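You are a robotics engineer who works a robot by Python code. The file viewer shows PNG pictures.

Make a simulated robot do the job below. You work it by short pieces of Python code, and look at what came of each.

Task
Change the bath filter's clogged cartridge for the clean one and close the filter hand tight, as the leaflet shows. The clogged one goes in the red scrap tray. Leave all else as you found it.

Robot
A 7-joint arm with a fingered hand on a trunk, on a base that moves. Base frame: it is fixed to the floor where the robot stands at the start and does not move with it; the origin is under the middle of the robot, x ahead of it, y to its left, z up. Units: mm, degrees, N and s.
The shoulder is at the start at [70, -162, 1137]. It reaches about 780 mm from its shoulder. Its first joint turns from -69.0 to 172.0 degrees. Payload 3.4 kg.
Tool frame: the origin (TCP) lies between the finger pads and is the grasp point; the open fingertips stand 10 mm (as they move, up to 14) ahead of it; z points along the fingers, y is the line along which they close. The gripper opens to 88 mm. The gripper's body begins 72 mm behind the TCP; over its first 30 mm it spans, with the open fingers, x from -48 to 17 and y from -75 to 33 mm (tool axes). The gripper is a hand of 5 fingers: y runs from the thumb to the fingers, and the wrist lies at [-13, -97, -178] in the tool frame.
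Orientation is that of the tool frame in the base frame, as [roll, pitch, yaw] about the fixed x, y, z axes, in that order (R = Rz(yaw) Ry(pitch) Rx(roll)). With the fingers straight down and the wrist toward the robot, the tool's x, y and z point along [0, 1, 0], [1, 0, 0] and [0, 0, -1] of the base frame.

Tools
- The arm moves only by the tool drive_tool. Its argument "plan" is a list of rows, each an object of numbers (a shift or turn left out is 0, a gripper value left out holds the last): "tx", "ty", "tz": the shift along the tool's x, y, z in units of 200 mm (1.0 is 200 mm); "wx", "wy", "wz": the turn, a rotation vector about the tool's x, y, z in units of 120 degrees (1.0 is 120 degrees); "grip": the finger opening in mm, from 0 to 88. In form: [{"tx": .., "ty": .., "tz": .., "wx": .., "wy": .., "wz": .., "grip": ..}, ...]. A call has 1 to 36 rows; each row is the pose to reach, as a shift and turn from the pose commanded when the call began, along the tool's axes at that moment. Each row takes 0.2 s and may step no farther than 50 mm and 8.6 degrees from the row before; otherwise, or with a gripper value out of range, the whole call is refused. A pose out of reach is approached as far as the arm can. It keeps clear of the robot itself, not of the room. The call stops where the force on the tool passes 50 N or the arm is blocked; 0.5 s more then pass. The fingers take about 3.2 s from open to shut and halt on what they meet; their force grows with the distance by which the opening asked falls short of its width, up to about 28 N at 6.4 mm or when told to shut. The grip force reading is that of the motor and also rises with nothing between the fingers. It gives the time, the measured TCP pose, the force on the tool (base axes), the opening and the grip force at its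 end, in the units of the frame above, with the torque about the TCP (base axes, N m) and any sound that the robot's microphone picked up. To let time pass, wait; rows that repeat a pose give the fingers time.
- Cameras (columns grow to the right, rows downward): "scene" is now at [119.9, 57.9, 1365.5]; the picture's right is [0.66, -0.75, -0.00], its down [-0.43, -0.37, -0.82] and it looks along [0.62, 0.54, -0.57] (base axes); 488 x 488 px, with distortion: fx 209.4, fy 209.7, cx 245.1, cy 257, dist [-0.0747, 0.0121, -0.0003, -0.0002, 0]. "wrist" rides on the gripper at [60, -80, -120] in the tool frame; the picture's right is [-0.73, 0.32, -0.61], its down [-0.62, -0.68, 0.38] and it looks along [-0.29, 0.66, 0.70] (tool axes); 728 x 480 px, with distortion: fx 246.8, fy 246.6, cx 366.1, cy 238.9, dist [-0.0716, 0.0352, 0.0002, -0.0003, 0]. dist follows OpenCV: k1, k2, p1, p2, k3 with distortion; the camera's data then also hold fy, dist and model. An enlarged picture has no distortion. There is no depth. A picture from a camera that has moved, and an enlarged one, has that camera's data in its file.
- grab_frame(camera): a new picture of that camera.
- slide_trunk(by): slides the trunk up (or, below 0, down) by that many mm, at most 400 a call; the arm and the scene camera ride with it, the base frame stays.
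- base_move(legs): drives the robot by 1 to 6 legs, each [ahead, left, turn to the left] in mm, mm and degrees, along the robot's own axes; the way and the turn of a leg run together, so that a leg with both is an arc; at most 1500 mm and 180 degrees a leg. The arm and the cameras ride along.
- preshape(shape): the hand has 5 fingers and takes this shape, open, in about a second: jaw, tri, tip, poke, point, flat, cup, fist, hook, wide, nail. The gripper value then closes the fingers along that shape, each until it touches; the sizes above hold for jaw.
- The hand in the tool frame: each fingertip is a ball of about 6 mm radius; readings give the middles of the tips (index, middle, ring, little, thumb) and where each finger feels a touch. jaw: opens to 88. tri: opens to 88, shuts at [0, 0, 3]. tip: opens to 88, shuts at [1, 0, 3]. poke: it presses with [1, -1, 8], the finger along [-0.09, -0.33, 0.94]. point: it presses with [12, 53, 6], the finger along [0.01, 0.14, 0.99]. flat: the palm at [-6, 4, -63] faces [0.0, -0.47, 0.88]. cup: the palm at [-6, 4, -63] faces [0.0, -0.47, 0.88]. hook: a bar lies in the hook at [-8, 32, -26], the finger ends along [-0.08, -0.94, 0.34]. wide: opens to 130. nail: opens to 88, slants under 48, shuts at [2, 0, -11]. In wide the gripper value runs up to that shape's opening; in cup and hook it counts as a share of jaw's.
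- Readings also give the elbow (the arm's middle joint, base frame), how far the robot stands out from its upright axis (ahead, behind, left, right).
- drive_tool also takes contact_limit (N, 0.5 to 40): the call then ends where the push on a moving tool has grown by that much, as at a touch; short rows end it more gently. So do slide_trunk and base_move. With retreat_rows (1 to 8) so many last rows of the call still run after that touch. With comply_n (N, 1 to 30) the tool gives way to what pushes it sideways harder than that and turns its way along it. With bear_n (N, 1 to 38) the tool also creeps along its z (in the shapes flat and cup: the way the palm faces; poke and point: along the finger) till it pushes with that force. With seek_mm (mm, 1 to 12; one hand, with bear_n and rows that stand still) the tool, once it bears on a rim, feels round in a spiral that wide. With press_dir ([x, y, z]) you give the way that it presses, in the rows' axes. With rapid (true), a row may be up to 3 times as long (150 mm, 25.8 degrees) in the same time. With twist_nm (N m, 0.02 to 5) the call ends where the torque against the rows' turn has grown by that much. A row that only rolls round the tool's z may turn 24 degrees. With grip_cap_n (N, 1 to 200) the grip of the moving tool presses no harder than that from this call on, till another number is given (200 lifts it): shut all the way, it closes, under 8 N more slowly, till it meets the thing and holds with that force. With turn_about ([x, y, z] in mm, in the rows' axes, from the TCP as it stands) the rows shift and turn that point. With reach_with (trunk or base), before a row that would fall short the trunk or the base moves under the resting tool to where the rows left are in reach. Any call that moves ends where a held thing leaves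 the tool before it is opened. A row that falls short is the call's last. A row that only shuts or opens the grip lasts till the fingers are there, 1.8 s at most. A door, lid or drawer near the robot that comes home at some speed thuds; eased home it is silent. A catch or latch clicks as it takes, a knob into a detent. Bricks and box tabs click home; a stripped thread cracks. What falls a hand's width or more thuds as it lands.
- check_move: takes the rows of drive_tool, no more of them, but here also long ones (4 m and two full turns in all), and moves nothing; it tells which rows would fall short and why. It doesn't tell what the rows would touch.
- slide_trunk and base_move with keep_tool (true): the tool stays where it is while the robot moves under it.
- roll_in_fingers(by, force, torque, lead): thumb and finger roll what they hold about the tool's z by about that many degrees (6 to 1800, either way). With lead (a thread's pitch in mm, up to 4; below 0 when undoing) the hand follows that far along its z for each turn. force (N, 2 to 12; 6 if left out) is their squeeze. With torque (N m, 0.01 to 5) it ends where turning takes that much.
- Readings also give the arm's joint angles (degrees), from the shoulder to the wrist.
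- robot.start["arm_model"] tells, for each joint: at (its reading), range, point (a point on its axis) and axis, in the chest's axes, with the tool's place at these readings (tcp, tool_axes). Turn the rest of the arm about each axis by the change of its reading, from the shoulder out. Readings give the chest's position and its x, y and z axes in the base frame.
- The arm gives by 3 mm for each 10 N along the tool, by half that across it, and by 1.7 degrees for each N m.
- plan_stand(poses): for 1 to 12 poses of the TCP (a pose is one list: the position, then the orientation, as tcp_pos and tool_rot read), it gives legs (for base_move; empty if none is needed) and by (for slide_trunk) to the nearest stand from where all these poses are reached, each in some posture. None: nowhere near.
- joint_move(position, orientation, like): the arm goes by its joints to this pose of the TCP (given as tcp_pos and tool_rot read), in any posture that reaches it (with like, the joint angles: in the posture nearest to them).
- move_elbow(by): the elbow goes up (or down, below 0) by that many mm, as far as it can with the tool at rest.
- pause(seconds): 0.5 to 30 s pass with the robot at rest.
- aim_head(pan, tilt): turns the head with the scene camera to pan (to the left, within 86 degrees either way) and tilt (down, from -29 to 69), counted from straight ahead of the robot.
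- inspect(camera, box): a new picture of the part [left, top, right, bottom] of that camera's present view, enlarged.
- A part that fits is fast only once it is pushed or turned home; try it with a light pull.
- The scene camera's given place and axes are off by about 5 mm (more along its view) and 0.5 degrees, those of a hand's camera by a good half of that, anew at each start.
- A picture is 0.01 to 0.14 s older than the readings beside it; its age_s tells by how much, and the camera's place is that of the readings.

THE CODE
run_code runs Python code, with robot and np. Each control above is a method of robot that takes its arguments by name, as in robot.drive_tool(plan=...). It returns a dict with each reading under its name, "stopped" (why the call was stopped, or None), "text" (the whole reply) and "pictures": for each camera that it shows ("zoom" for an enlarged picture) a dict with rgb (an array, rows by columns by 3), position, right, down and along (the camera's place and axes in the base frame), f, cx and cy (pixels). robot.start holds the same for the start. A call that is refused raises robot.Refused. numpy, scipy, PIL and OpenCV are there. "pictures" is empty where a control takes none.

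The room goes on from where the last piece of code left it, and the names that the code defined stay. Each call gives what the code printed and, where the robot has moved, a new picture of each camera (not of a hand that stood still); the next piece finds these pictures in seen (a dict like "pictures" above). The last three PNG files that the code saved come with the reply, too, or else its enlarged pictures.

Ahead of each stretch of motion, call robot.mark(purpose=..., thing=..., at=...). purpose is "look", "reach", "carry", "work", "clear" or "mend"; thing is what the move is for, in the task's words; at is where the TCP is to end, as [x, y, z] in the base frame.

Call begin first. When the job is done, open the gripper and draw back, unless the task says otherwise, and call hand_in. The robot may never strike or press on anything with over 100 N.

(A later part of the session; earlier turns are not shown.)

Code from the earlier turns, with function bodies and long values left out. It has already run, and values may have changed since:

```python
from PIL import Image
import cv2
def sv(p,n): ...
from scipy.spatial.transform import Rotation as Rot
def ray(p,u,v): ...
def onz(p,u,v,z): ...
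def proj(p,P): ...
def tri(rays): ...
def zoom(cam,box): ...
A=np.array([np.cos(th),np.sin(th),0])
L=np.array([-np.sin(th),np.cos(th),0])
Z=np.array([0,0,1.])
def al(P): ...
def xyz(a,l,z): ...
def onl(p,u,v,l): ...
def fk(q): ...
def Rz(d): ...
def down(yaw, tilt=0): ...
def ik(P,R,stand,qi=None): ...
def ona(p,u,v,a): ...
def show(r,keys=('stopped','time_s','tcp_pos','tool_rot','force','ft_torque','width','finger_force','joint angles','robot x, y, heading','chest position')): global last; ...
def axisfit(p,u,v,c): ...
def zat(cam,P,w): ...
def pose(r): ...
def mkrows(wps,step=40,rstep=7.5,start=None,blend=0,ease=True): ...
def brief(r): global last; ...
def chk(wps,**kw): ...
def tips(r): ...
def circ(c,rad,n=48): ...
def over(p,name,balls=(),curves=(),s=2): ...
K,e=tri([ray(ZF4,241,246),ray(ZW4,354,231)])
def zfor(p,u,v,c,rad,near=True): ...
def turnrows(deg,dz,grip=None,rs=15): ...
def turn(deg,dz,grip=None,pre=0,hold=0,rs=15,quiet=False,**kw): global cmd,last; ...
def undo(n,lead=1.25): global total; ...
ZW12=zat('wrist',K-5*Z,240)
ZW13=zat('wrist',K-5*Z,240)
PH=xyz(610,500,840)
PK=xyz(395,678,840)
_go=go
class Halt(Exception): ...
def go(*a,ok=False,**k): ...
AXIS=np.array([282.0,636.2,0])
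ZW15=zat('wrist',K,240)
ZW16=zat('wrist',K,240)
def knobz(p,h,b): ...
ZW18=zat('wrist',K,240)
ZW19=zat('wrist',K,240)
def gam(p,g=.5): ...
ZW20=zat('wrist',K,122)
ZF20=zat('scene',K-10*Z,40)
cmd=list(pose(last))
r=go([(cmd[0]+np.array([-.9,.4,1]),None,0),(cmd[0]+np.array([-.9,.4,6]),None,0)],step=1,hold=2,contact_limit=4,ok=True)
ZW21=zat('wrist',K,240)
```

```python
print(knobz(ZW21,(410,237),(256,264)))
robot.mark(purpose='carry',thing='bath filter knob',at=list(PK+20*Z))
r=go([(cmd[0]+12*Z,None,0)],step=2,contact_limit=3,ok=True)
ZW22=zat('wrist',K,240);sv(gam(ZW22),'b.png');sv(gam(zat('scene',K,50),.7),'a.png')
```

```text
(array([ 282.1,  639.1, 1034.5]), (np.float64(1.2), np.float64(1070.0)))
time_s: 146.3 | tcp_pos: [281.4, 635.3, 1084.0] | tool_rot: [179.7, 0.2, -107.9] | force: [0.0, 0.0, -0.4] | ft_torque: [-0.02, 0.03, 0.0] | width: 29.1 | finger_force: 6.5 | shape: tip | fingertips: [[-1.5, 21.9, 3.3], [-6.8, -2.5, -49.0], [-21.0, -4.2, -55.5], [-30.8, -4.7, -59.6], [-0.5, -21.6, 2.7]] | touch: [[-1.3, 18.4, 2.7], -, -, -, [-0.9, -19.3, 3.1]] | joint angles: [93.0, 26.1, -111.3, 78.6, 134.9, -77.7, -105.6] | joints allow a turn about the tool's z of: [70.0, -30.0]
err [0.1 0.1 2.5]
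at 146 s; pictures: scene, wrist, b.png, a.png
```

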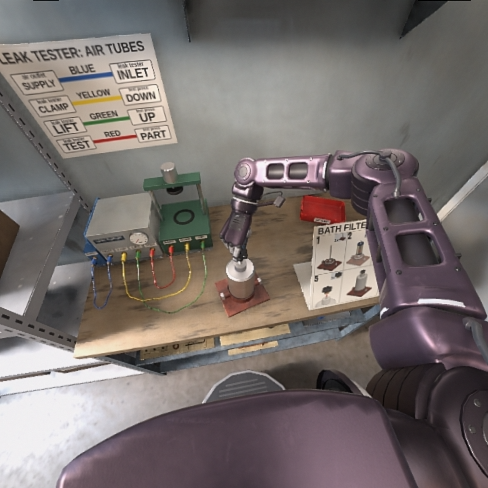

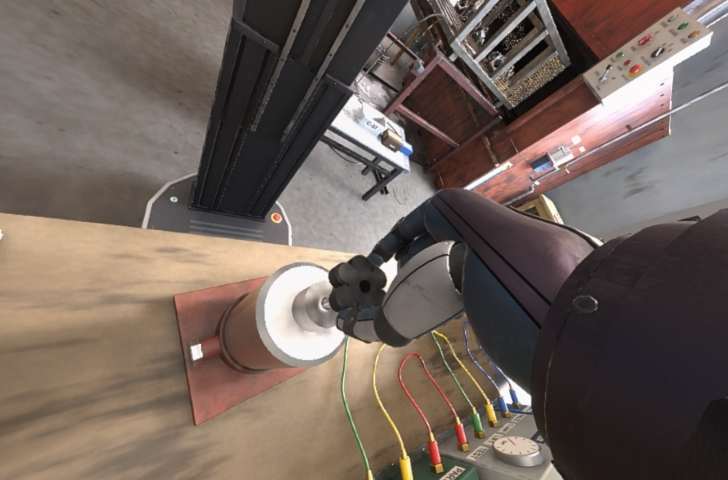

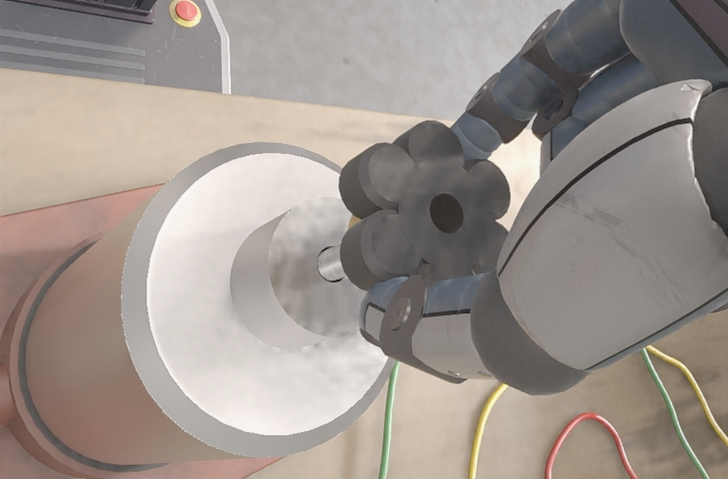

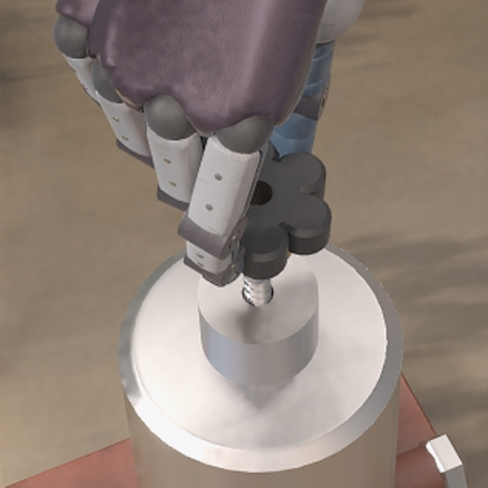

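```python
r=go([(cmd[0]+10*Z,None,0)],step=4,contact_limit=3)
P=cmd[0]
r=go([(P+10*Z,down(155),0),(PK+260*Z,down(62),0),(PK+150*Z,down(48),0),(PK+38*Z,down(48),0)],blend=25,rstep=8)
ZW23=zat('wrist',PK+25*Z,200);sv(gam(ZW23,.7),'b.png')
ZF23=zat('scene',K-25*Z,50);sv(ZF23,'c.png')
```

```text
time_s: 147.5 | tcp_pos: [281.7, 636.8, 1094.4] | tool_rot: [179.7, 0.2, -107.9] | force: [0.0, 0.1, -0.8] | ft_torque: [-0.01, -0.04, 0.0] | width: 27.7 | finger_force: 5.8 | shape: tip | fingertips: [[0.3, 21.3, 4.0], [-6.8, -2.5, -49.0], [-21.0, -4.2, -55.5], [-30.8, -4.7, -59.6], [-2.1, -22.3, 2.6]] | touch: [[-1.0, 18.0, 3.9], -, -, -, [-1.9, -19.5, 2.6]] | joint angles: [95.7, 25.6, -114.4, 78.9, 138.0, -76.8, -106.7] | joints allow a turn about the tool's z of: [70.0, -30.0]
err [0.4 1.6 2.9]
time_s: 150.0 | tcp_pos: [215.5, 722.2, 1101.5] | tool_rot: [-180.0, 0.1, -177.1] | force: [0.3, -0.9, 0.5] | ft_torque: [0.01, 0.0, -0.02] | width: 27.2 | finger_force: 6.6 | shape: tip | fingertips: [[0.4, 20.0, 4.1], [-6.8, -2.5, -49.0], [-21.0, -4.2, -55.5], [-30.8, -4.7, -59.6], [-0.5, -23.2, 2.7]] | touch: [[0.3, 16.4, 4.2], -, -, -, [0.5, -19.5, 2.8]] | joint angles: [122.7, 9.9, -147.0, 115.4, 126.6, 2.1, -15.4] | out of reach, approached as far as the arm can: row 10 (row 10: joint 3 at its end (1 is at the shoulder); short by 6.0 mm and 3.0 degrees) | joints allow a turn about the tool's z of: [0.0, -110.0]
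resync; stopped: None [ 33.3 -41.  223.5]
at 150 s; pictures: scene, wrist, b.png, c.png
```

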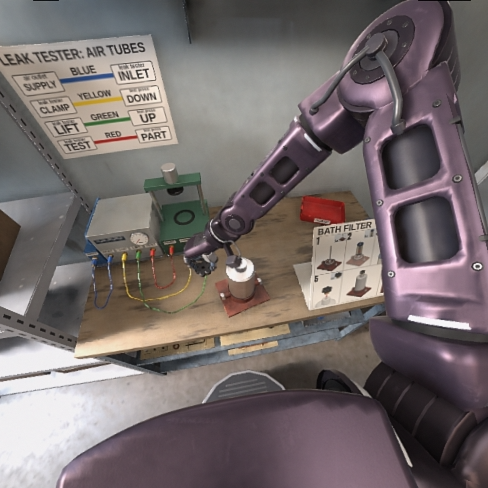

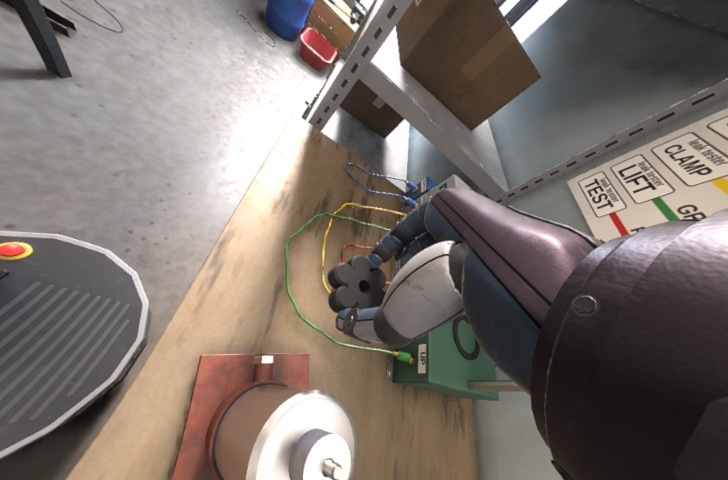

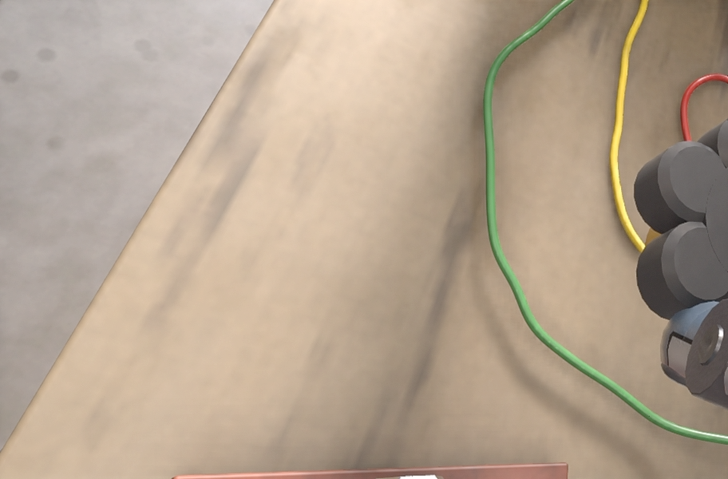

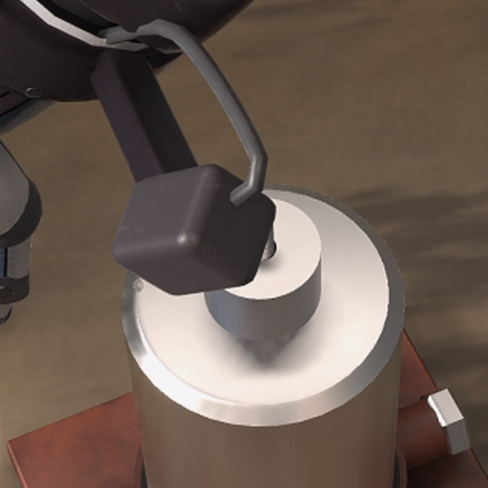

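```python
print(last['elbow'])
P=cmd[0]
chk([(PK+180*Z,down(65),0),(PK+100*Z,down(48),0),(PK+38*Z,down(48),0)],blend=25,rstep=8)
chk([(PK+200*Z,down(90),0),(PK+130*Z,down(50),0),(PK+38*Z,down(48),0)],blend=25,rstep=8)
```

```text
[213.3, 464.7, 1486.1]
9 would fall short: row 2, 3, 4, 5, 6, 7, 8, 9 (row 2: joint 3, 5 at its end (1 is at the shoulder); short by 25.0 mm and 8.0 degrees; another posture of the arm reaches the last pose; with reach_with the robot looks for a place from which the rows are in reach)
fingertips at the last pose, as now bent (base frame): [[196.0, 777.0, 874.0], [186.0, 756.0, 927.0], [195.0, 745.0, 934.0], [202.0, 737.0, 937.0], [167.0, 745.0, 875.0]]
11 would fall short: row 3, 4, 5, 6, 7, 8, 9, 10, 11 (row 3: joint 3, 5 at its end (1 is at the shoulder); short by 19.0 mm and 3.0 degrees; another posture of the arm reaches the last pose; with reach_with the robot looks for a place from which the rows are in reach)
fingertips at the last pose, as now bent (base frame): [[196.0, 777.0, 874.0], [186.0, 756.0, 927.0], [195.0, 745.0, 934.0], [202.0, 737.0, 937.0], [167.0, 745.0, 875.0]]
at 150 s; pictures: scene, wrist
```

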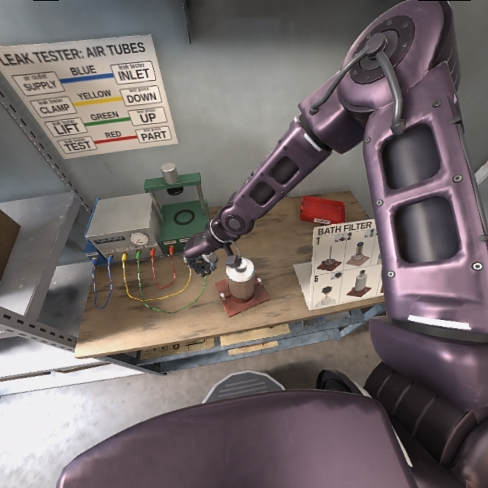

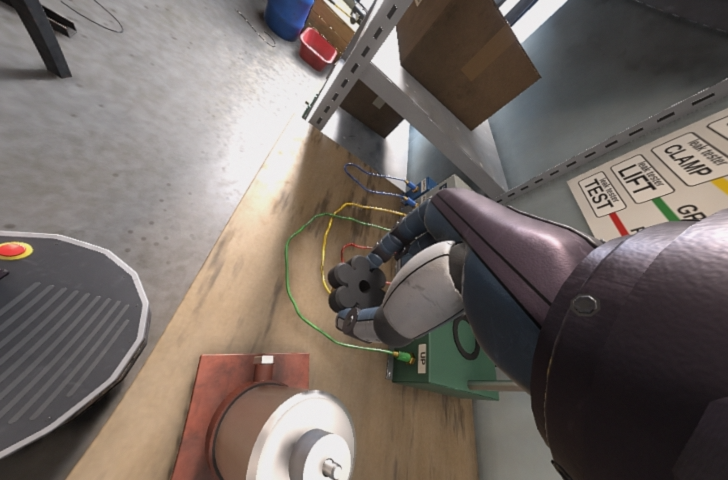

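```python
robot.mark(purpose='mend',thing='bath filter knob',at=list(cmd[0]))
r=robot.move_elbow(by=-170);brief(r);print(r['elbow']);cmd=list(pose(r))
chk([(PK+180*Z,down(62),0),(PK+110*Z,down(48),0),(PK+38*Z,down(48),0)],blend=25,rstep=8)
def go(wps,ok=False,**k):
    rows,_=mkrows(wps,k.get('step',40),k.get('rstep',7.5),blend=k.get('blend',0),ease=k.get('ease',True))
    t=robot.check_move(plan=rows)['text']
    if not t.startswith('every row'): raise Halt(t)
    r=_go(wps,**k)
    if (r['stopped'] or 'out of reach' in r['text']) and not ok: raise Halt(r['stopped'])
    return r
```

```text
time_s: 150.4 | tcp_pos: [215.3, 722.5, 1101.5] | tool_rot: [-180.0, 0.1, -177.0] | force: [0.1, -0.3, -0.8] | ft_torque: [-0.02, 0.02, 0.0] | width: 27.1 | finger_force: 6.2 | shape: tip | fingertips: [[0.0, 21.4, 4.2], [-6.8, -2.5, -49.0], [-21.0, -4.2, -55.5], [-30.8, -4.7, -59.6], [0.2, -21.9, 2.9]] | touch: [[-0.1, 18.4, 3.8], -, -, -, [0.2, -18.8, 2.6]] | joint angles: [122.7, 10.0, -146.9, 115.4, 126.5, 2.0, -15.6] | out of reach, approached as far as the arm can: row 1
[214.5, 468.5, 1486.7]
9 would fall short: row 2, 3, 4, 5, 6, 7, 8, 9 (row 2: joint 3, 5 at its end (1 is at the shoulder); short by 24.0 mm and 8.0 degrees; another posture of the arm reaches the last pose; with reach_with the robot looks for a place from which the rows are in reach)
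fingertips at the last pose, as now bent (base frame): [[197.0, 777.0, 874.0], [186.0, 755.0, 927.0], [195.0, 745.0, 934.0], [202.0, 737.0, 937.0], [168.0, 745.0, 875.0]]
at 150 s; pictures: scene, wrist
```

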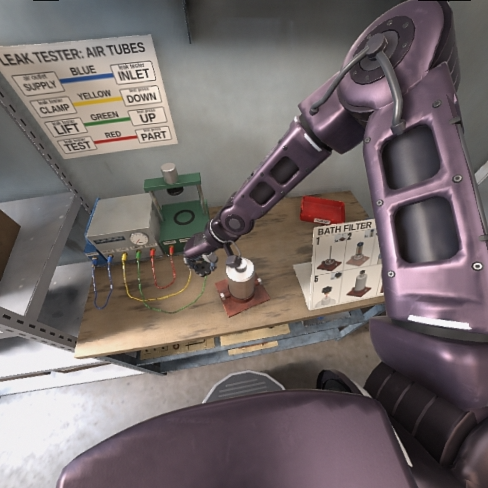

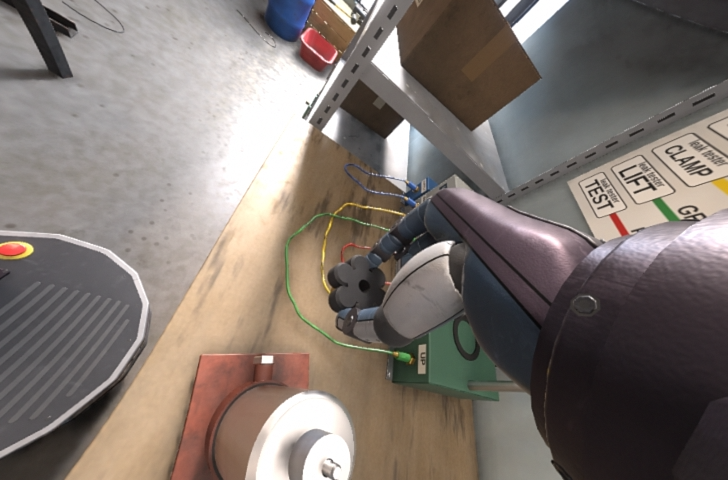

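```python
def stand(r):
    c=r['chest position'];ax=r['chest axes'][0];return (c[0],c[1],np.degrees(np.arctan2(ax[1],ax[0])),c[2])
def fkw(q,s):
    p,R,pts=fk(q);Rc=Rz(s[2]);o=np.array([s[0],s[1],s[3]]);return Rc@p+o,Rc@R,pts@Rc.T+o
st=stand(last);qa=np.array(last['joint angles'])
Pt=PK+170*Z
qb,e,pts=ik(Pt,down(50),st);print(qb,e,al(pts[3]))
for f in np.linspace(0,1,9):
    p,R,pts=fkw(qa+(qb-qa)*f,st);print(al(p),round(np.degrees(np.arccos(-R[2,2])),1),al(pts[5]),al(pts[3]))
```

```text
[  81.    13.7 -114.2  116.6   29.9  -65.7   89.8] 0.005310117439382425 [ 370.   374.6 1282.6]
[ 413.5  628.7 1101.3] 0.2 [ 402.1  532.  1279.4] [ 340.3  384.4 1487.5]
[ 376.8  629.3 1076.8] 8.7 [ 392.7  545.9 1261.1] [ 351.8  383.5 1463.3]
[ 351.6  626.4 1056.2] 15.2 [ 382.3  558.9 1245.1] [ 361.2  382.5 1438.3]
[ 338.   624.2 1038.2] 19.2 [ 371.5  571.  1231.1] [ 368.3  381.4 1412.8]
[ 335.   626.  1022.8] 20.7 [ 360.5  582.  1219.2] [ 373.2  380.2 1386.8]
[ 340.9  633.2 1010.7] 19.5 [ 349.7  591.9 1209.2] [ 375.8  379.  1360.6]
[ 354.   645.7 1003.4] 15.6 [ 339.3  600.6 1200.7] [ 376.1  377.6 1334.3]
[ 372.5  661.6 1002.7] 9.1 [ 329.6  608.1 1193.7] [ 374.2  376.1 1308.3]
code39:9: RuntimeWarning: invalid value encountered in arccos
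  p,R,pts=fkw(qa+(qb-qa)*f,st);print(al(p),round(np.degrees(np.arccos(-R[2,2])),1),al(pts[5]),al(pts[3]))
[ 395.  678. 1010.] nan [ 320.8  614.4 1187.8] [ 370.   374.6 1282.6]
at 150 s; pictures: none, as the robot has not moved
```

```python
robot.mark(purpose='carry',thing='bath filter knob',at=list(PK+24*Z))
def eul(R): return [float(x) for x in Rot.from_matrix(R).as_euler('xyz',degrees=True)]
r=robot.joint_move(position=[float(x) for x in Pt],orientation=eul(down(50)),like=[float(x) for x in qb]);brief(r);cmd=list(pose(r))
assert not r['stopped'] and r['width']>22
r=go([(PK+38*Z,down(48),0)])
ZW23=zat('wrist',PK+25*Z,200);sv(gam(ZW23,.7),'b.png')
ZF23=zat('scene',K-25*Z,50);sv(ZF23,'c.png')
```

```text
Traceback (most recent call last):
  File "code40", line 3, in <module>
    r=robot.joint_move(position=[float(x) for x in Pt],orientation=eul(down(50)),like=[float(x) for x in qb]);brief(r);cmd=list(pose(r))
Refused: it found no way there; nothing moved
at 150 s; pictures: scene, wrist
```

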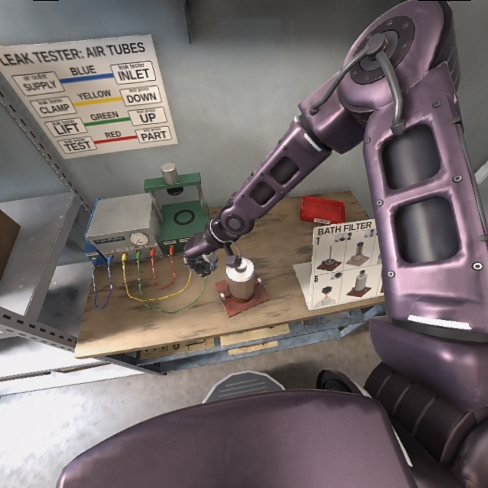

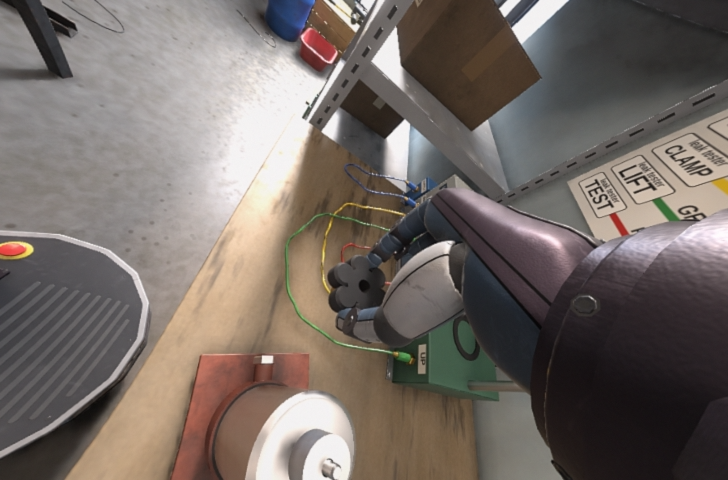

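```python
def test(wps,**k):
    rows,_=mkrows(wps,**k);t=robot.check_move(plan=rows)['text'].split('\n')[0];return len(rows),t[:170]
tail=[(PK+110*Z,down(48),0),(PK+38*Z,down(48),0)]
w=[fkw(qa+(qb-qa)*f,st)[:2]+(0,) for f in np.linspace(0,1,7)[1:]]
print('joint line',test(w+tail,rstep=6))
P,R=cmd
for ax,n in ((A,'A'),(L,'L')):
  for d in (-20,-10,10,20):
    Rt=Rot.from_rotvec(ax*np.radians(d)).as_matrix()
    print(n,d,test([(P+xyz(-20,10,-30),Rt@down(90),0),(PK+180*Z,Rt@down(62),0)]+tail,rstep=6,blend=20))
```

```text
joint line (17, 'every row is in reach')
A -20 (15, 'would fall short: row 1, 2, 3, 4, 5, 6, 7, 8, 9, 10, 11, 12, 13, 14, 15 (row 1: joint 3 at its end (1 is at the shoulder); short by 5.0 mm and 3.0 degrees; another postur')
A -10 (13, 'would fall short: row 1, 2, 3, 4, 5, 6, 7, 8, 9, 10, 11, 12, 13 (row 1: joint 3 at its end (1 is at the shoulder); short by 9.0 mm and 3.0 degrees; another posture of the')
A 10 (13, 'would fall short: row 6, 7, 8, 9, 10, 11, 12, 13 (row 6: joint 3, 5 at its end (1 is at the shoulder); short by 12.0 mm and 6.0 degrees; another posture of the arm reache')
A 20 (15, 'would fall short: row 10, 11, 12, 13, 14, 15 (row 10: joint 3, 5 at its end (1 is at the shoulder); short by 16.0 mm and 7.0 degrees; another posture of the arm reaches t')
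L -20 (15, 'would fall short: row 2, 3, 4, 5, 6, 7, 8, 9, 10, 11, 12, 13, 14, 15 (row 2: joint 3, 5 at its end (1 is at the shoulder); short by 12.0 mm and 6.0 degrees; another postu')
L -10 (13, 'would fall short: row 1, 2, 3, 4, 5, 6, 7, 8, 9, 10, 11, 12, 13 (row 1: joint 3 at its end (1 is at the shoulder); short by 9.0 mm and 3.0 degrees; another posture of the')
L 10 (13, 'would fall short: row 4, 5, 6, 7, 8, 9, 10, 11, 12, 13 (row 4: joint 3, 5 at its end (1 is at the shoulder); short by 6.0 mm and 3.0 degrees; another posture of the arm r')
L 20 (15, 'would fall short: row 8 (row 8: joint 3 at its end (1 is at the shoulder); short by 11.0 mm and 5.0 degrees; another posture of the arm reaches the last pose; with reach_')
at 150 s; pictures: scene, wrist
```

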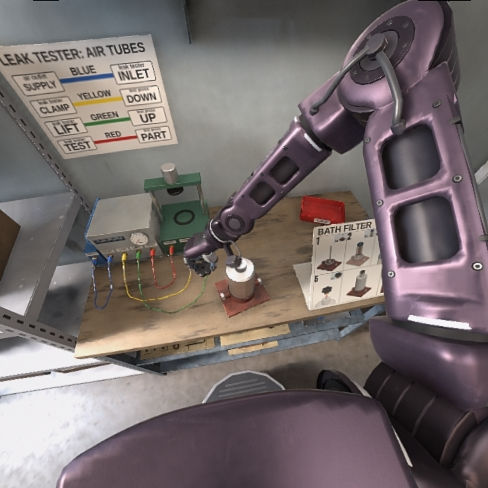

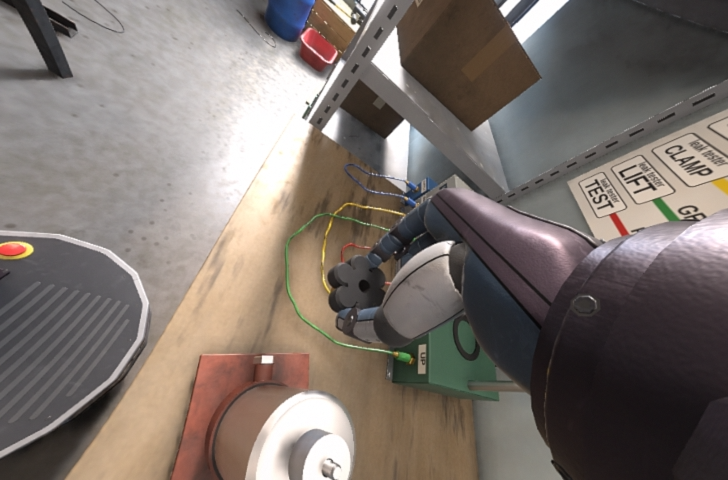

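```python
r=go(w+tail,rstep=6)
ZW23=zat('wrist',PK+25*Z,200);sv(gam(ZW23,.7),'b.png')
ZF23=zat('scene',K-25*Z,50);sv(ZF23,'c.png')
```

```text
time_s: 154.3 | tcp_pos: [181.2, 760.6, 877.3] | tool_rot: [-179.7, -0.1, 138.2] | force: [-0.7, 0.0, 0.3] | ft_torque: [-0.01, 0.06, 0.04] | width: 28.4 | finger_force: 6.8 | shape: tip | fingertips: [[1.9, 19.9, 3.8], [-6.8, -2.5, -49.0], [-21.0, -4.2, -55.5], [-30.8, -4.7, -59.6], [0.2, -21.9, 2.9]] | touch: [[1.2, 17.8, 3.8], -, -, -, [0.2, -19.1, 3.2]] | joint angles: [61.6, 11.3, -117.5, 96.5, 13.4, -57.0, 89.7] | joints allow a turn about the tool's z of: [30.0, -140.0]
err [-1.  -2.6 -0.7]
at 154 s; pictures: scene, wrist, b.png, c.png
```

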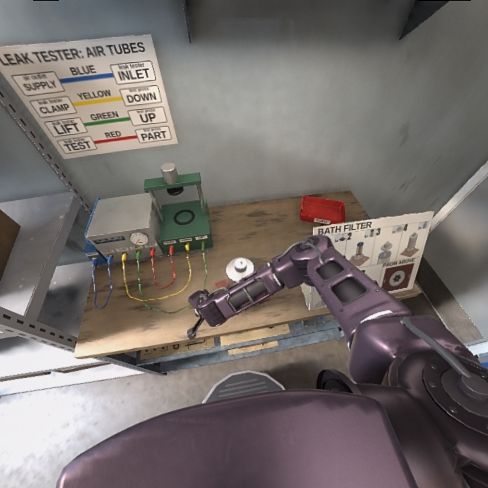

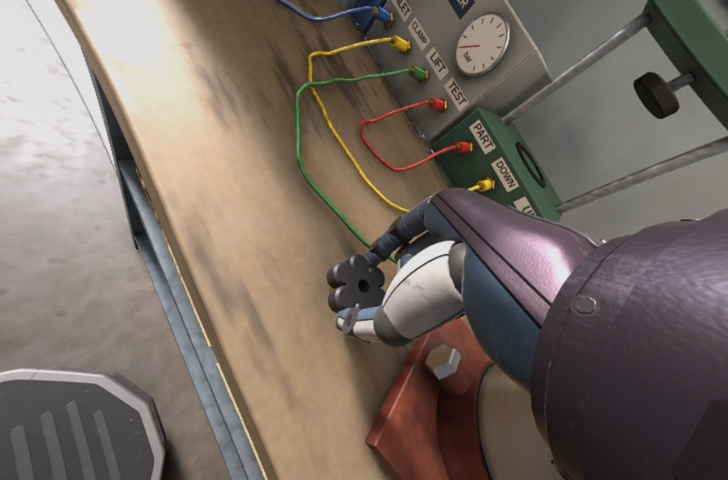

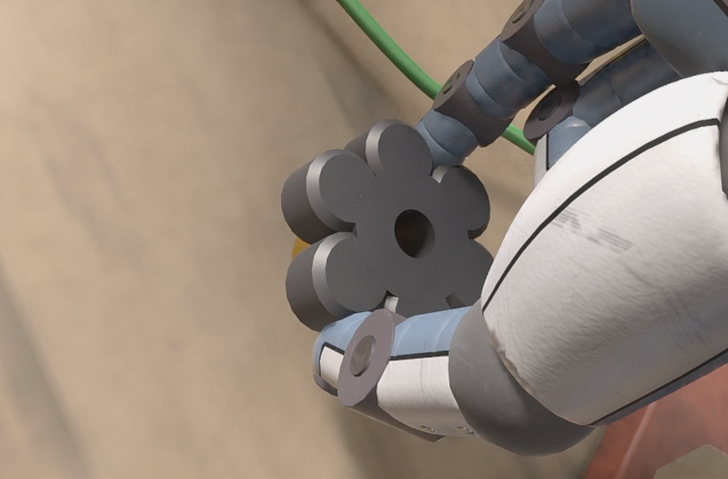

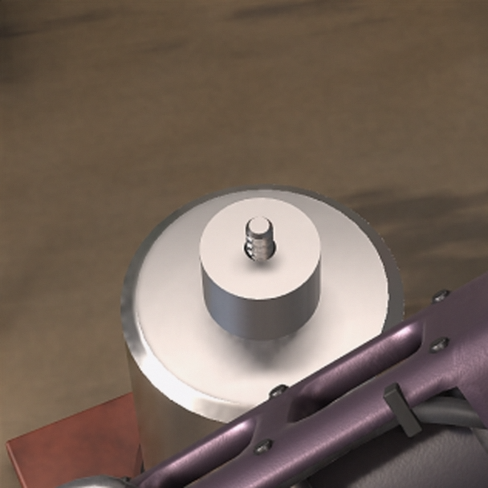

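```python
print('rod top',axisfit(ZF23,259,226,K),'boss',axisfit(ZF23,260,247,K))
r=go([(PK+15*Z,None,0)],step=2,contact_limit=2,ok=True)
ZW24=zat('wrist',PK+20*Z,200);sv(gam(ZW24,.7),'b.png')
```

```text
rod top (np.float64(2.1), np.float64(1047.5)) boss (np.float64(2.1), np.float64(1036.3))
time_s: 157.0 | tcp_pos: [182.4, 762.2, 861.3] | tool_rot: [-179.7, -0.1, 138.2] | force: [0.5, 0.0, 0.4] | ft_torque: [-0.01, 0.02, -0.02] | width: 28.9 | finger_force: 7.1 | shape: tip | fingertips: [[-0.5, 19.3, 3.6], [-6.8, -2.5, -49.0], [-21.0, -4.2, -55.5], [-30.8, -4.7, -59.6], [-1.8, -22.9, 1.7]] | touch: [[-0.1, 17.2, 4.3], -, -, -, [-1.3, -19.2, 1.8]] | joint angles: [59.5, 10.7, -117.4, 93.1, 11.9, -55.1, 89.5] | joints allow a turn about the tool's z of: [30.0, -130.0] | stopped in row 11: the force on the tool changed by as much as was asked; the commanded pose now lies on the row's line, as far along as the tool got
resync; stopped: stopped in row 11: the force on the tool changed by as much as was asked; the commanded pose now lies on the row's line, as far along as the tool got [ 0.2 -1.   6.3]
at 157 s; pictures: scene, wrist, b.png
```

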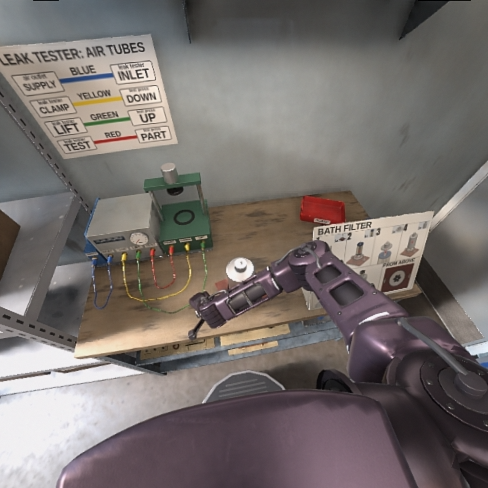

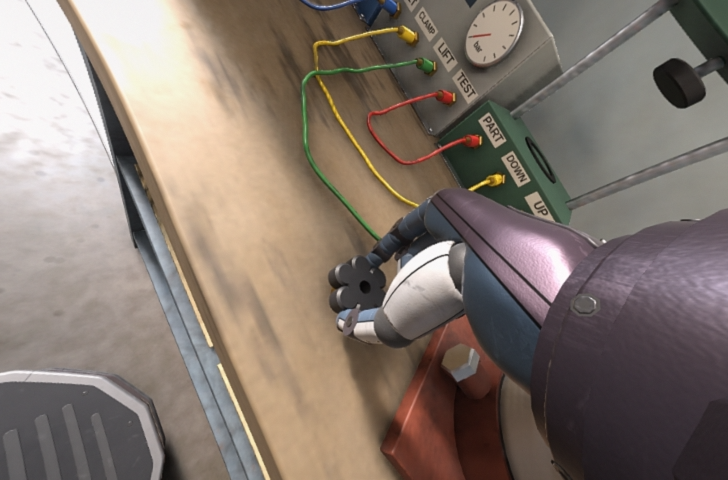

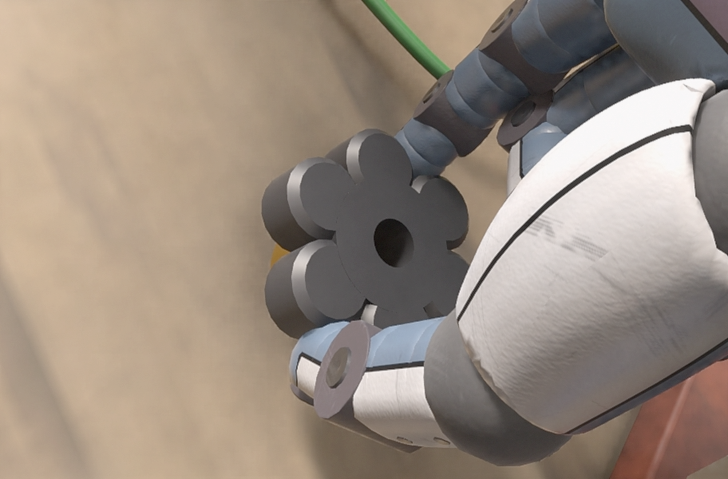

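```python
KNOBPOSE=[cmd[0].copy(),cmd[1].copy()]
robot.mark(purpose='clear',thing='bath filter knob',at=list(cmd[0]+60*Z))
r=go([(cmd[0],None,54)])
r=go([(cmd[0]+60*Z,None,60)],step=25)
ZW25=zat('wrist',PK+20*Z,160);sv(gam(ZW25,.7),'a.png')
robot.mark(purpose='reach',thing='filter housing',at=[282,636,1025])
r=robot.preshape(shape='tri');brief(r)
r=go([(PK+245*Z,down(52),62),(AXIS+1090*Z,down(70),60),(AXIS+1056*Z,None,58)],blend=25)
ZW26=zat('wrist',K-25*Z,240);sv(ZW26,'b.png')
ZF26=zat('scene',K-15*Z,60);sv(ZF26,'c.png')
```

```text
time_s: 158.3 | tcp_pos: [182.3, 762.3, 861.4] | tool_rot: [-179.7, -0.1, 138.2] | force: [0.3, -0.2, -0.3] | mean force: [-0.06, 0.12, 0.11] | ft_torque: [0.0, -0.01, -0.03] | width: 57.5 | finger_force: 0.0 | shape: tip | fingertips: [[-0.2, 32.6, 3.6], [-7.4, -3.3, -40.2], [-21.1, -4.1, -48.6], [-30.9, -6.0, -53.6], [0.1, -33.6, 3.1]] | joint angles: [59.5, 10.7, -117.4, 93.1, 11.9, -55.2, 89.5] | joints allow a turn about the tool's z of: [30.0, -130.0]
err [-0.1  0.1  0.1]
time_s: 159.7 | tcp_pos: [181.6, 760.6, 922.4] | tool_rot: [-179.8, -0.1, 138.2] | force: [0.5, 0.5, -0.7] | ft_torque: [0.02, 0.01, -0.02] | width: 62.8 | finger_force: 0.1 | shape: tip | fingertips: [[-1.1, 35.2, 3.6], [-7.4, -3.3, -40.2], [-20.7, -5.5, -46.6], [-29.0, -6.8, -52.7], [0.3, -36.8, 3.5]] | joint angles: [66.4, 13.0, -115.1, 104.6, 18.1, -62.2, 88.1] | joints allow a turn about the tool's z of: [20.0, -160.0]
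err [-0.8 -1.6  1.1]
time_s: 160.6 | tcp_pos: [181.4, 760.7, 922.1] | tool_rot: [-179.7, -0.1, 138.2] | force: [0.1, -0.8, -0.2] | ft_torque: [0.0, 0.0, 0.0] | width: 80.1 | finger_force: 0.1 | shape: tri | fingertips: [[6.9, 49.1, 2.6], [-7.8, 45.0, 2.7], [-20.7, -5.5, -46.6], [-29.0, -6.8, -52.7], [0.1, -50.1, 1.0]] | joint angles: [66.4, 13.0, -115.1, 104.6, 18.2, -62.1, 88.1]
time_s: 163.1 | tcp_pos: [279.6, 634.5, 1057.6] | tool_rot: [179.9, 0.3, 159.9] | force: [0.4, -0.6, -0.3] | ft_torque: [-0.02, -0.02, 0.01] | width: 59.1 | finger_force: 0.0 | shape: tri | fingertips: [[6.2, 35.0, 2.4], [-7.6, 35.0, 3.4], [-20.7, -5.5, -46.6], [-29.0, -6.8, -52.7], [-0.2, -35.5, 2.9]] | joint angles: [95.4, 43.9, -119.9, 117.1, 57.2, -32.1, 37.1] | joints allow a turn about the tool's z of: [160.0, -10.0]
err [-2.4 -1.7  1.6]
at 163 s; pictures: scene, wrist, a.png, b.png, c.png
```

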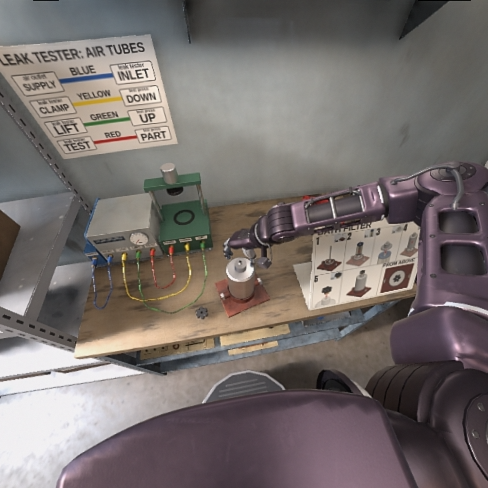

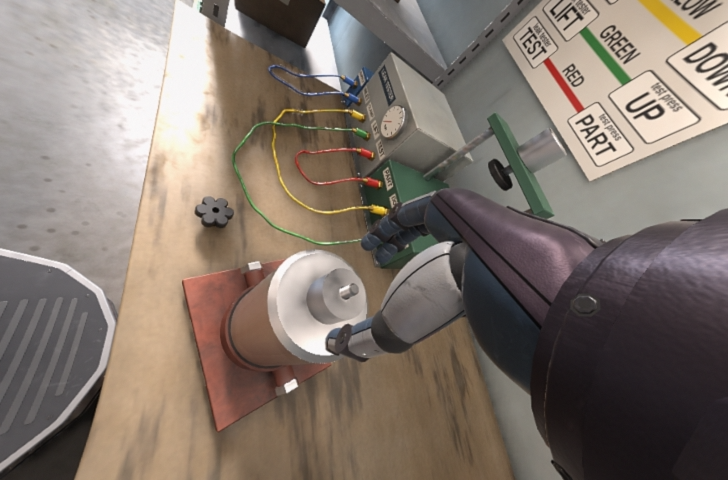

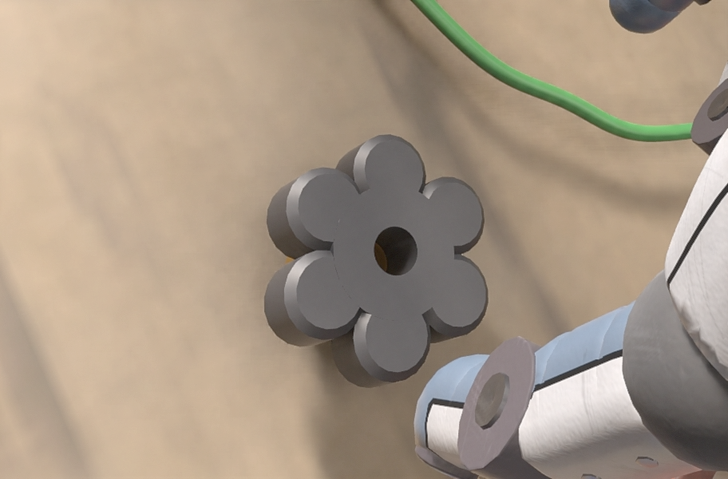

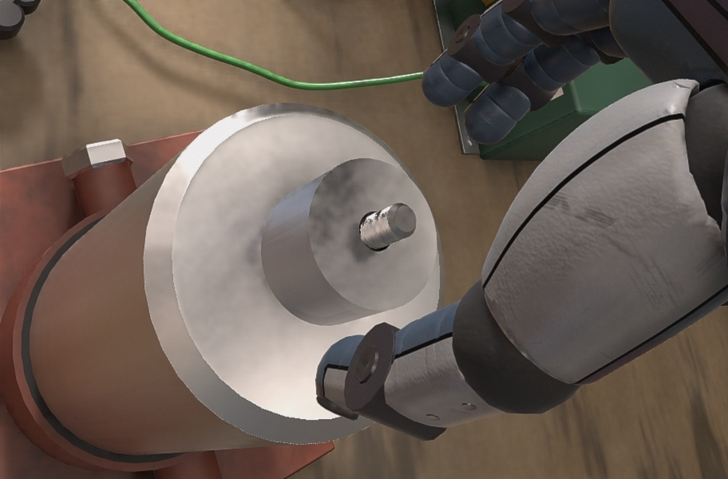

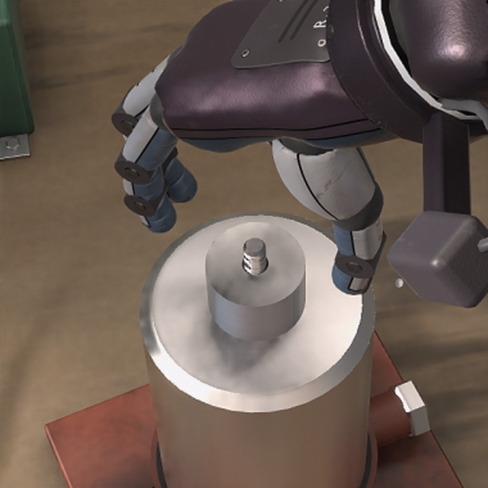

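```python
def wc(p,r=None):
    q=dict(p);q['position']=np.array(p['position'])+pose(last if r is None else r)[1]@np.array([1.9,-.2,0]);return q
c=onz(wc(ZW26),374,232,1034.5);print(c,axisfit(wc(ZW26),404,219,c))
AXIS=np.array([281.5,637.2,0]);cmd=list(pose(last))
c=(c+AXIS)/2;c[2]=0
r=go([(c+1025*Z,down(70),50)],step=12,contact_limit=6)
r=go([(cmd[0],None,0)],hold=4,grip_cap_n=22)
ZW27=zat('wrist',K-35*Z,240);sv(ZW27,'b.png')
ZF27=zat('scene',K-30*Z,60);sv(ZF27,'c.png')
```

```text
[ 281.   637.6 1034.5] (np.float64(0.1), np.float64(1046.7))
time_s: 164.8 | tcp_pos: [281.6, 637.5, 1023.4] | tool_rot: [180.0, 0.0, 159.9] | force: [-0.5, -0.5, -0.4] | ft_torque: [-0.06, 0.01, -0.01] | width: 51.0 | finger_force: 0.0 | shape: tri | fingertips: [[8.0, 30.7, 3.0], [-6.6, 30.8, 2.4], [-21.1, -5.7, -45.9], [-29.0, -6.8, -52.7], [0.4, -32.2, 2.6]] | joint angles: [89.5, 42.4, -119.1, 113.3, 52.4, -30.5, 38.2] | joints allow a turn about the tool's z of: [150.0, -10.0]
err [ 0.3  0.1 -1.6]
time_s: 167.1 | tcp_pos: [281.4, 637.2, 1023.6] | tool_rot: [179.9, 0.0, 159.9] | force: [-1.0, -0.3, -0.5] | mean force: [-0.18, -0.26, -0.04] | ft_torque: [0.04, 0.0, 0.01] | width: 22.6 | finger_force: 22.2 | shape: tri | fingertips: [[6.8, 18.8, 4.0], [-9.2, 17.9, 2.0], [-20.8, -5.8, -52.8], [-29.0, -6.7, -56.3], [0.2, -21.6, 3.2]] | touch: [[7.2, 16.0, 3.6], [-6.9, 15.4, 3.4], -, -, [-0.5, -19.1, 2.6]] | joint angles: [89.5, 42.5, -119.1, 113.3, 52.3, -30.5, 38.3] | joints allow a turn about the tool's z of: [150.0, -10.0]
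err [ 0.1 -0.2 -1.4]
at 167 s; pictures: scene, wrist, b.png, c.png
```

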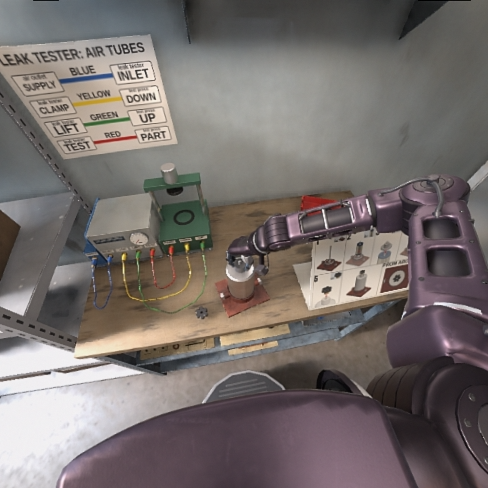

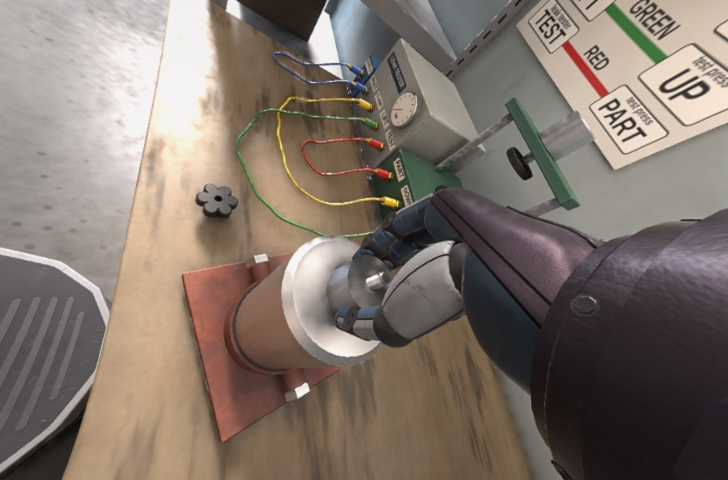

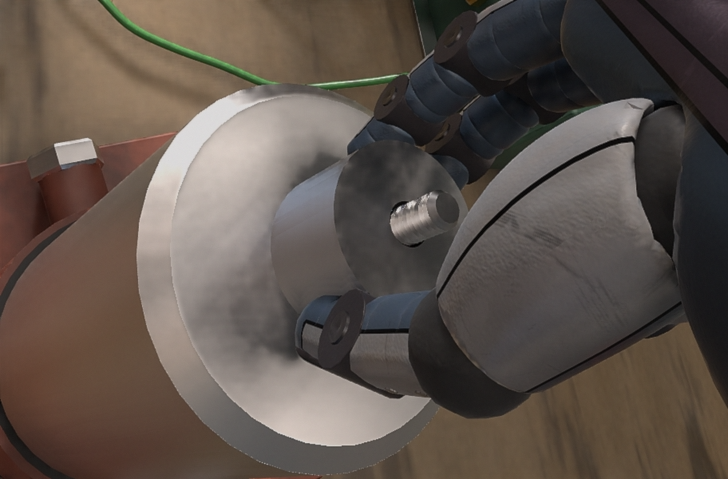

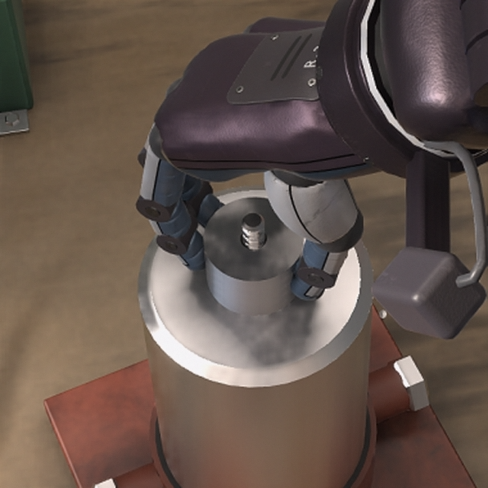

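```python
HPOSE=[cmd[0].copy(),cmd[1].copy()];r27=last
robot.mark(purpose='carry',thing='filter housing',at=list(PH+140*Z))
P=cmd[0]
print(test([(P+185*Z,None,0),(np.r_[PH[:2],P[2]+185],down(60),0),(PH+150*Z,None,0)],blend=15))
r=go([(cmd[0]+24*Z,None,0)],step=3,hold=2,contact_limit=12,ok=True)
ZW28=zat('wrist',K-15*Z,240);sv(ZW28,'b.png')
ZF28=zat('scene',K-80*Z,82);sv(ZF28,'c.png')
```

```text
(16, 'every row is in reach')
time_s: 169.5 | tcp_pos: [282.4, 637.0, 1048.0] | tool_rot: [180.0, 0.0, 159.9] | force: [-1.4, -0.6, -4.1] | mean force: [-1.32, -0.04, -4.43] | ft_torque: [0.03, 0.0, 0.03] | width: 22.8 | finger_force: 22.0 | shape: tri | fingertips: [[8.3, 18.6, 2.9], [-9.2, 17.9, 2.0], [-20.4, -4.0, -55.1], [-31.3, -5.5, -58.5], [-1.1, -21.8, 3.3]] | touch: [[6.6, 14.9, 2.7], [-8.1, 14.7, 2.6], -, -, [-0.8, -19.1, 3.3]] | joint angles: [93.4, 43.2, -119.1, 115.4, 56.8, -31.8, 36.6] | joints allow a turn about the tool's z of: [160.0, -10.0]
err [ 1.1 -0.4 -1. ]
at 170 s; pictures: scene, wrist, b.png, c.png
```

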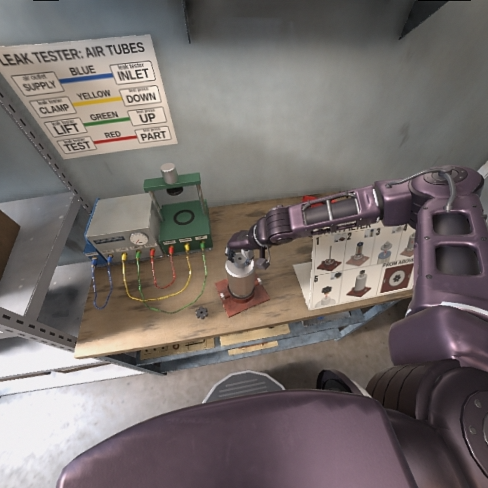

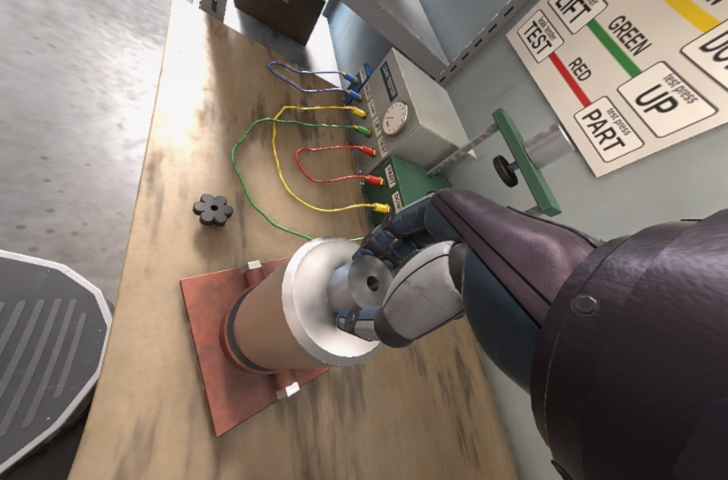

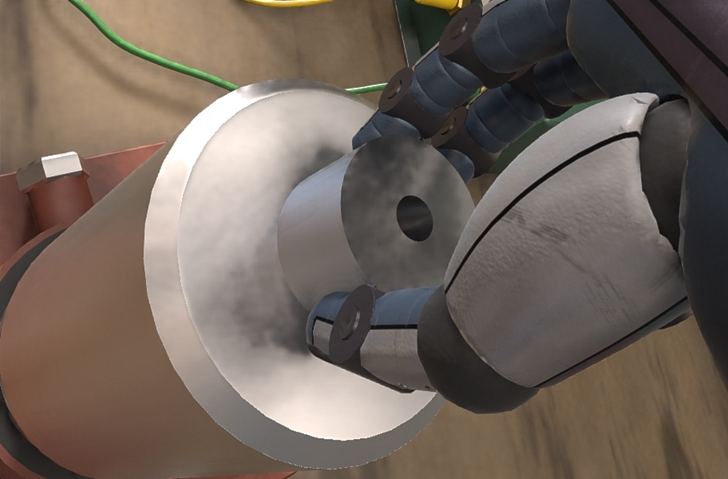

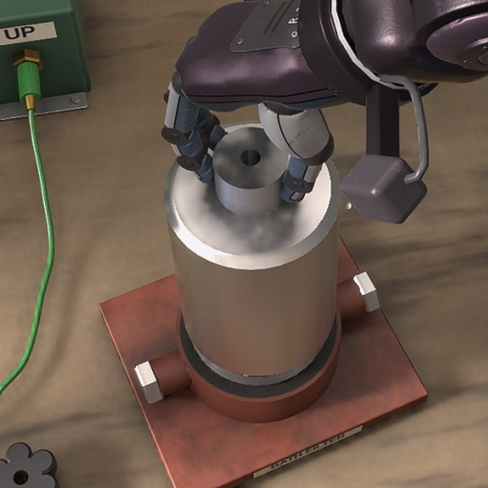

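```python
P=HPOSE[0]+np.array([-.7,0,0])
r=go([(P+44*Z,None,0)],step=5,contact_limit=8)
r=go([(P+187*Z,None,0)],step=20)
ZF29=zat('scene',K-40*Z,100);sv(ZF29,'a.png')
ZW29=zat('wrist',K+60*Z,300);sv(ZW29,'b.png');r29=last
```

```text
time_s: 171.2 | tcp_pos: [282.6, 638.3, 1068.3] | tool_rot: [180.0, 0.0, 159.9] | force: [-0.4, -0.1, -3.6] | ft_torque: [0.04, 0.02, -0.01] | width: 22.0 | finger_force: 22.1 | shape: tri | fingertips: [[7.0, 17.8, 3.5], [-7.6, 17.8, 3.0], [-20.4, -4.0, -55.1], [-31.3, -5.5, -58.5], [-1.1, -21.8, 3.3]] | touch: [[6.5, 15.0, 3.5], [-6.4, 15.1, 3.3], -, -, [-0.8, -19.8, 2.9]] | joint angles: [97.3, 43.2, -120.1, 116.8, 60.0, -32.1, 36.2] | joints allow a turn about the tool's z of: [160.0, -10.0]
err [ 2.   0.9 -0.7]
time_s: 173.5 | tcp_pos: [282.6, 638.8, 1210.7] | tool_rot: [180.0, 0.0, 159.9] | force: [0.5, 0.6, -4.2] | ft_torque: [-0.01, 0.0, 0.02] | width: 22.0 | finger_force: 21.9 | shape: tri | fingertips: [[7.0, 17.8, 3.5], [-7.6, 17.8, 3.0], [-20.4, -4.0, -55.1], [-31.3, -5.5, -58.5], [0.1, -22.1, 2.9]] | touch: [[5.9, 16.0, 2.6], [-6.1, 15.0, 4.4], -, -, [-0.8, -19.1, 2.9]] | joint angles: [118.0, 45.3, -115.1, 119.5, 91.7, -41.7, 21.7] | joints allow a turn about the tool's z of: [150.0, -90.0]
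err [ 2.   1.4 -1.3]
at 174 s; pictures: scene, wrist, a.png, b.png
```

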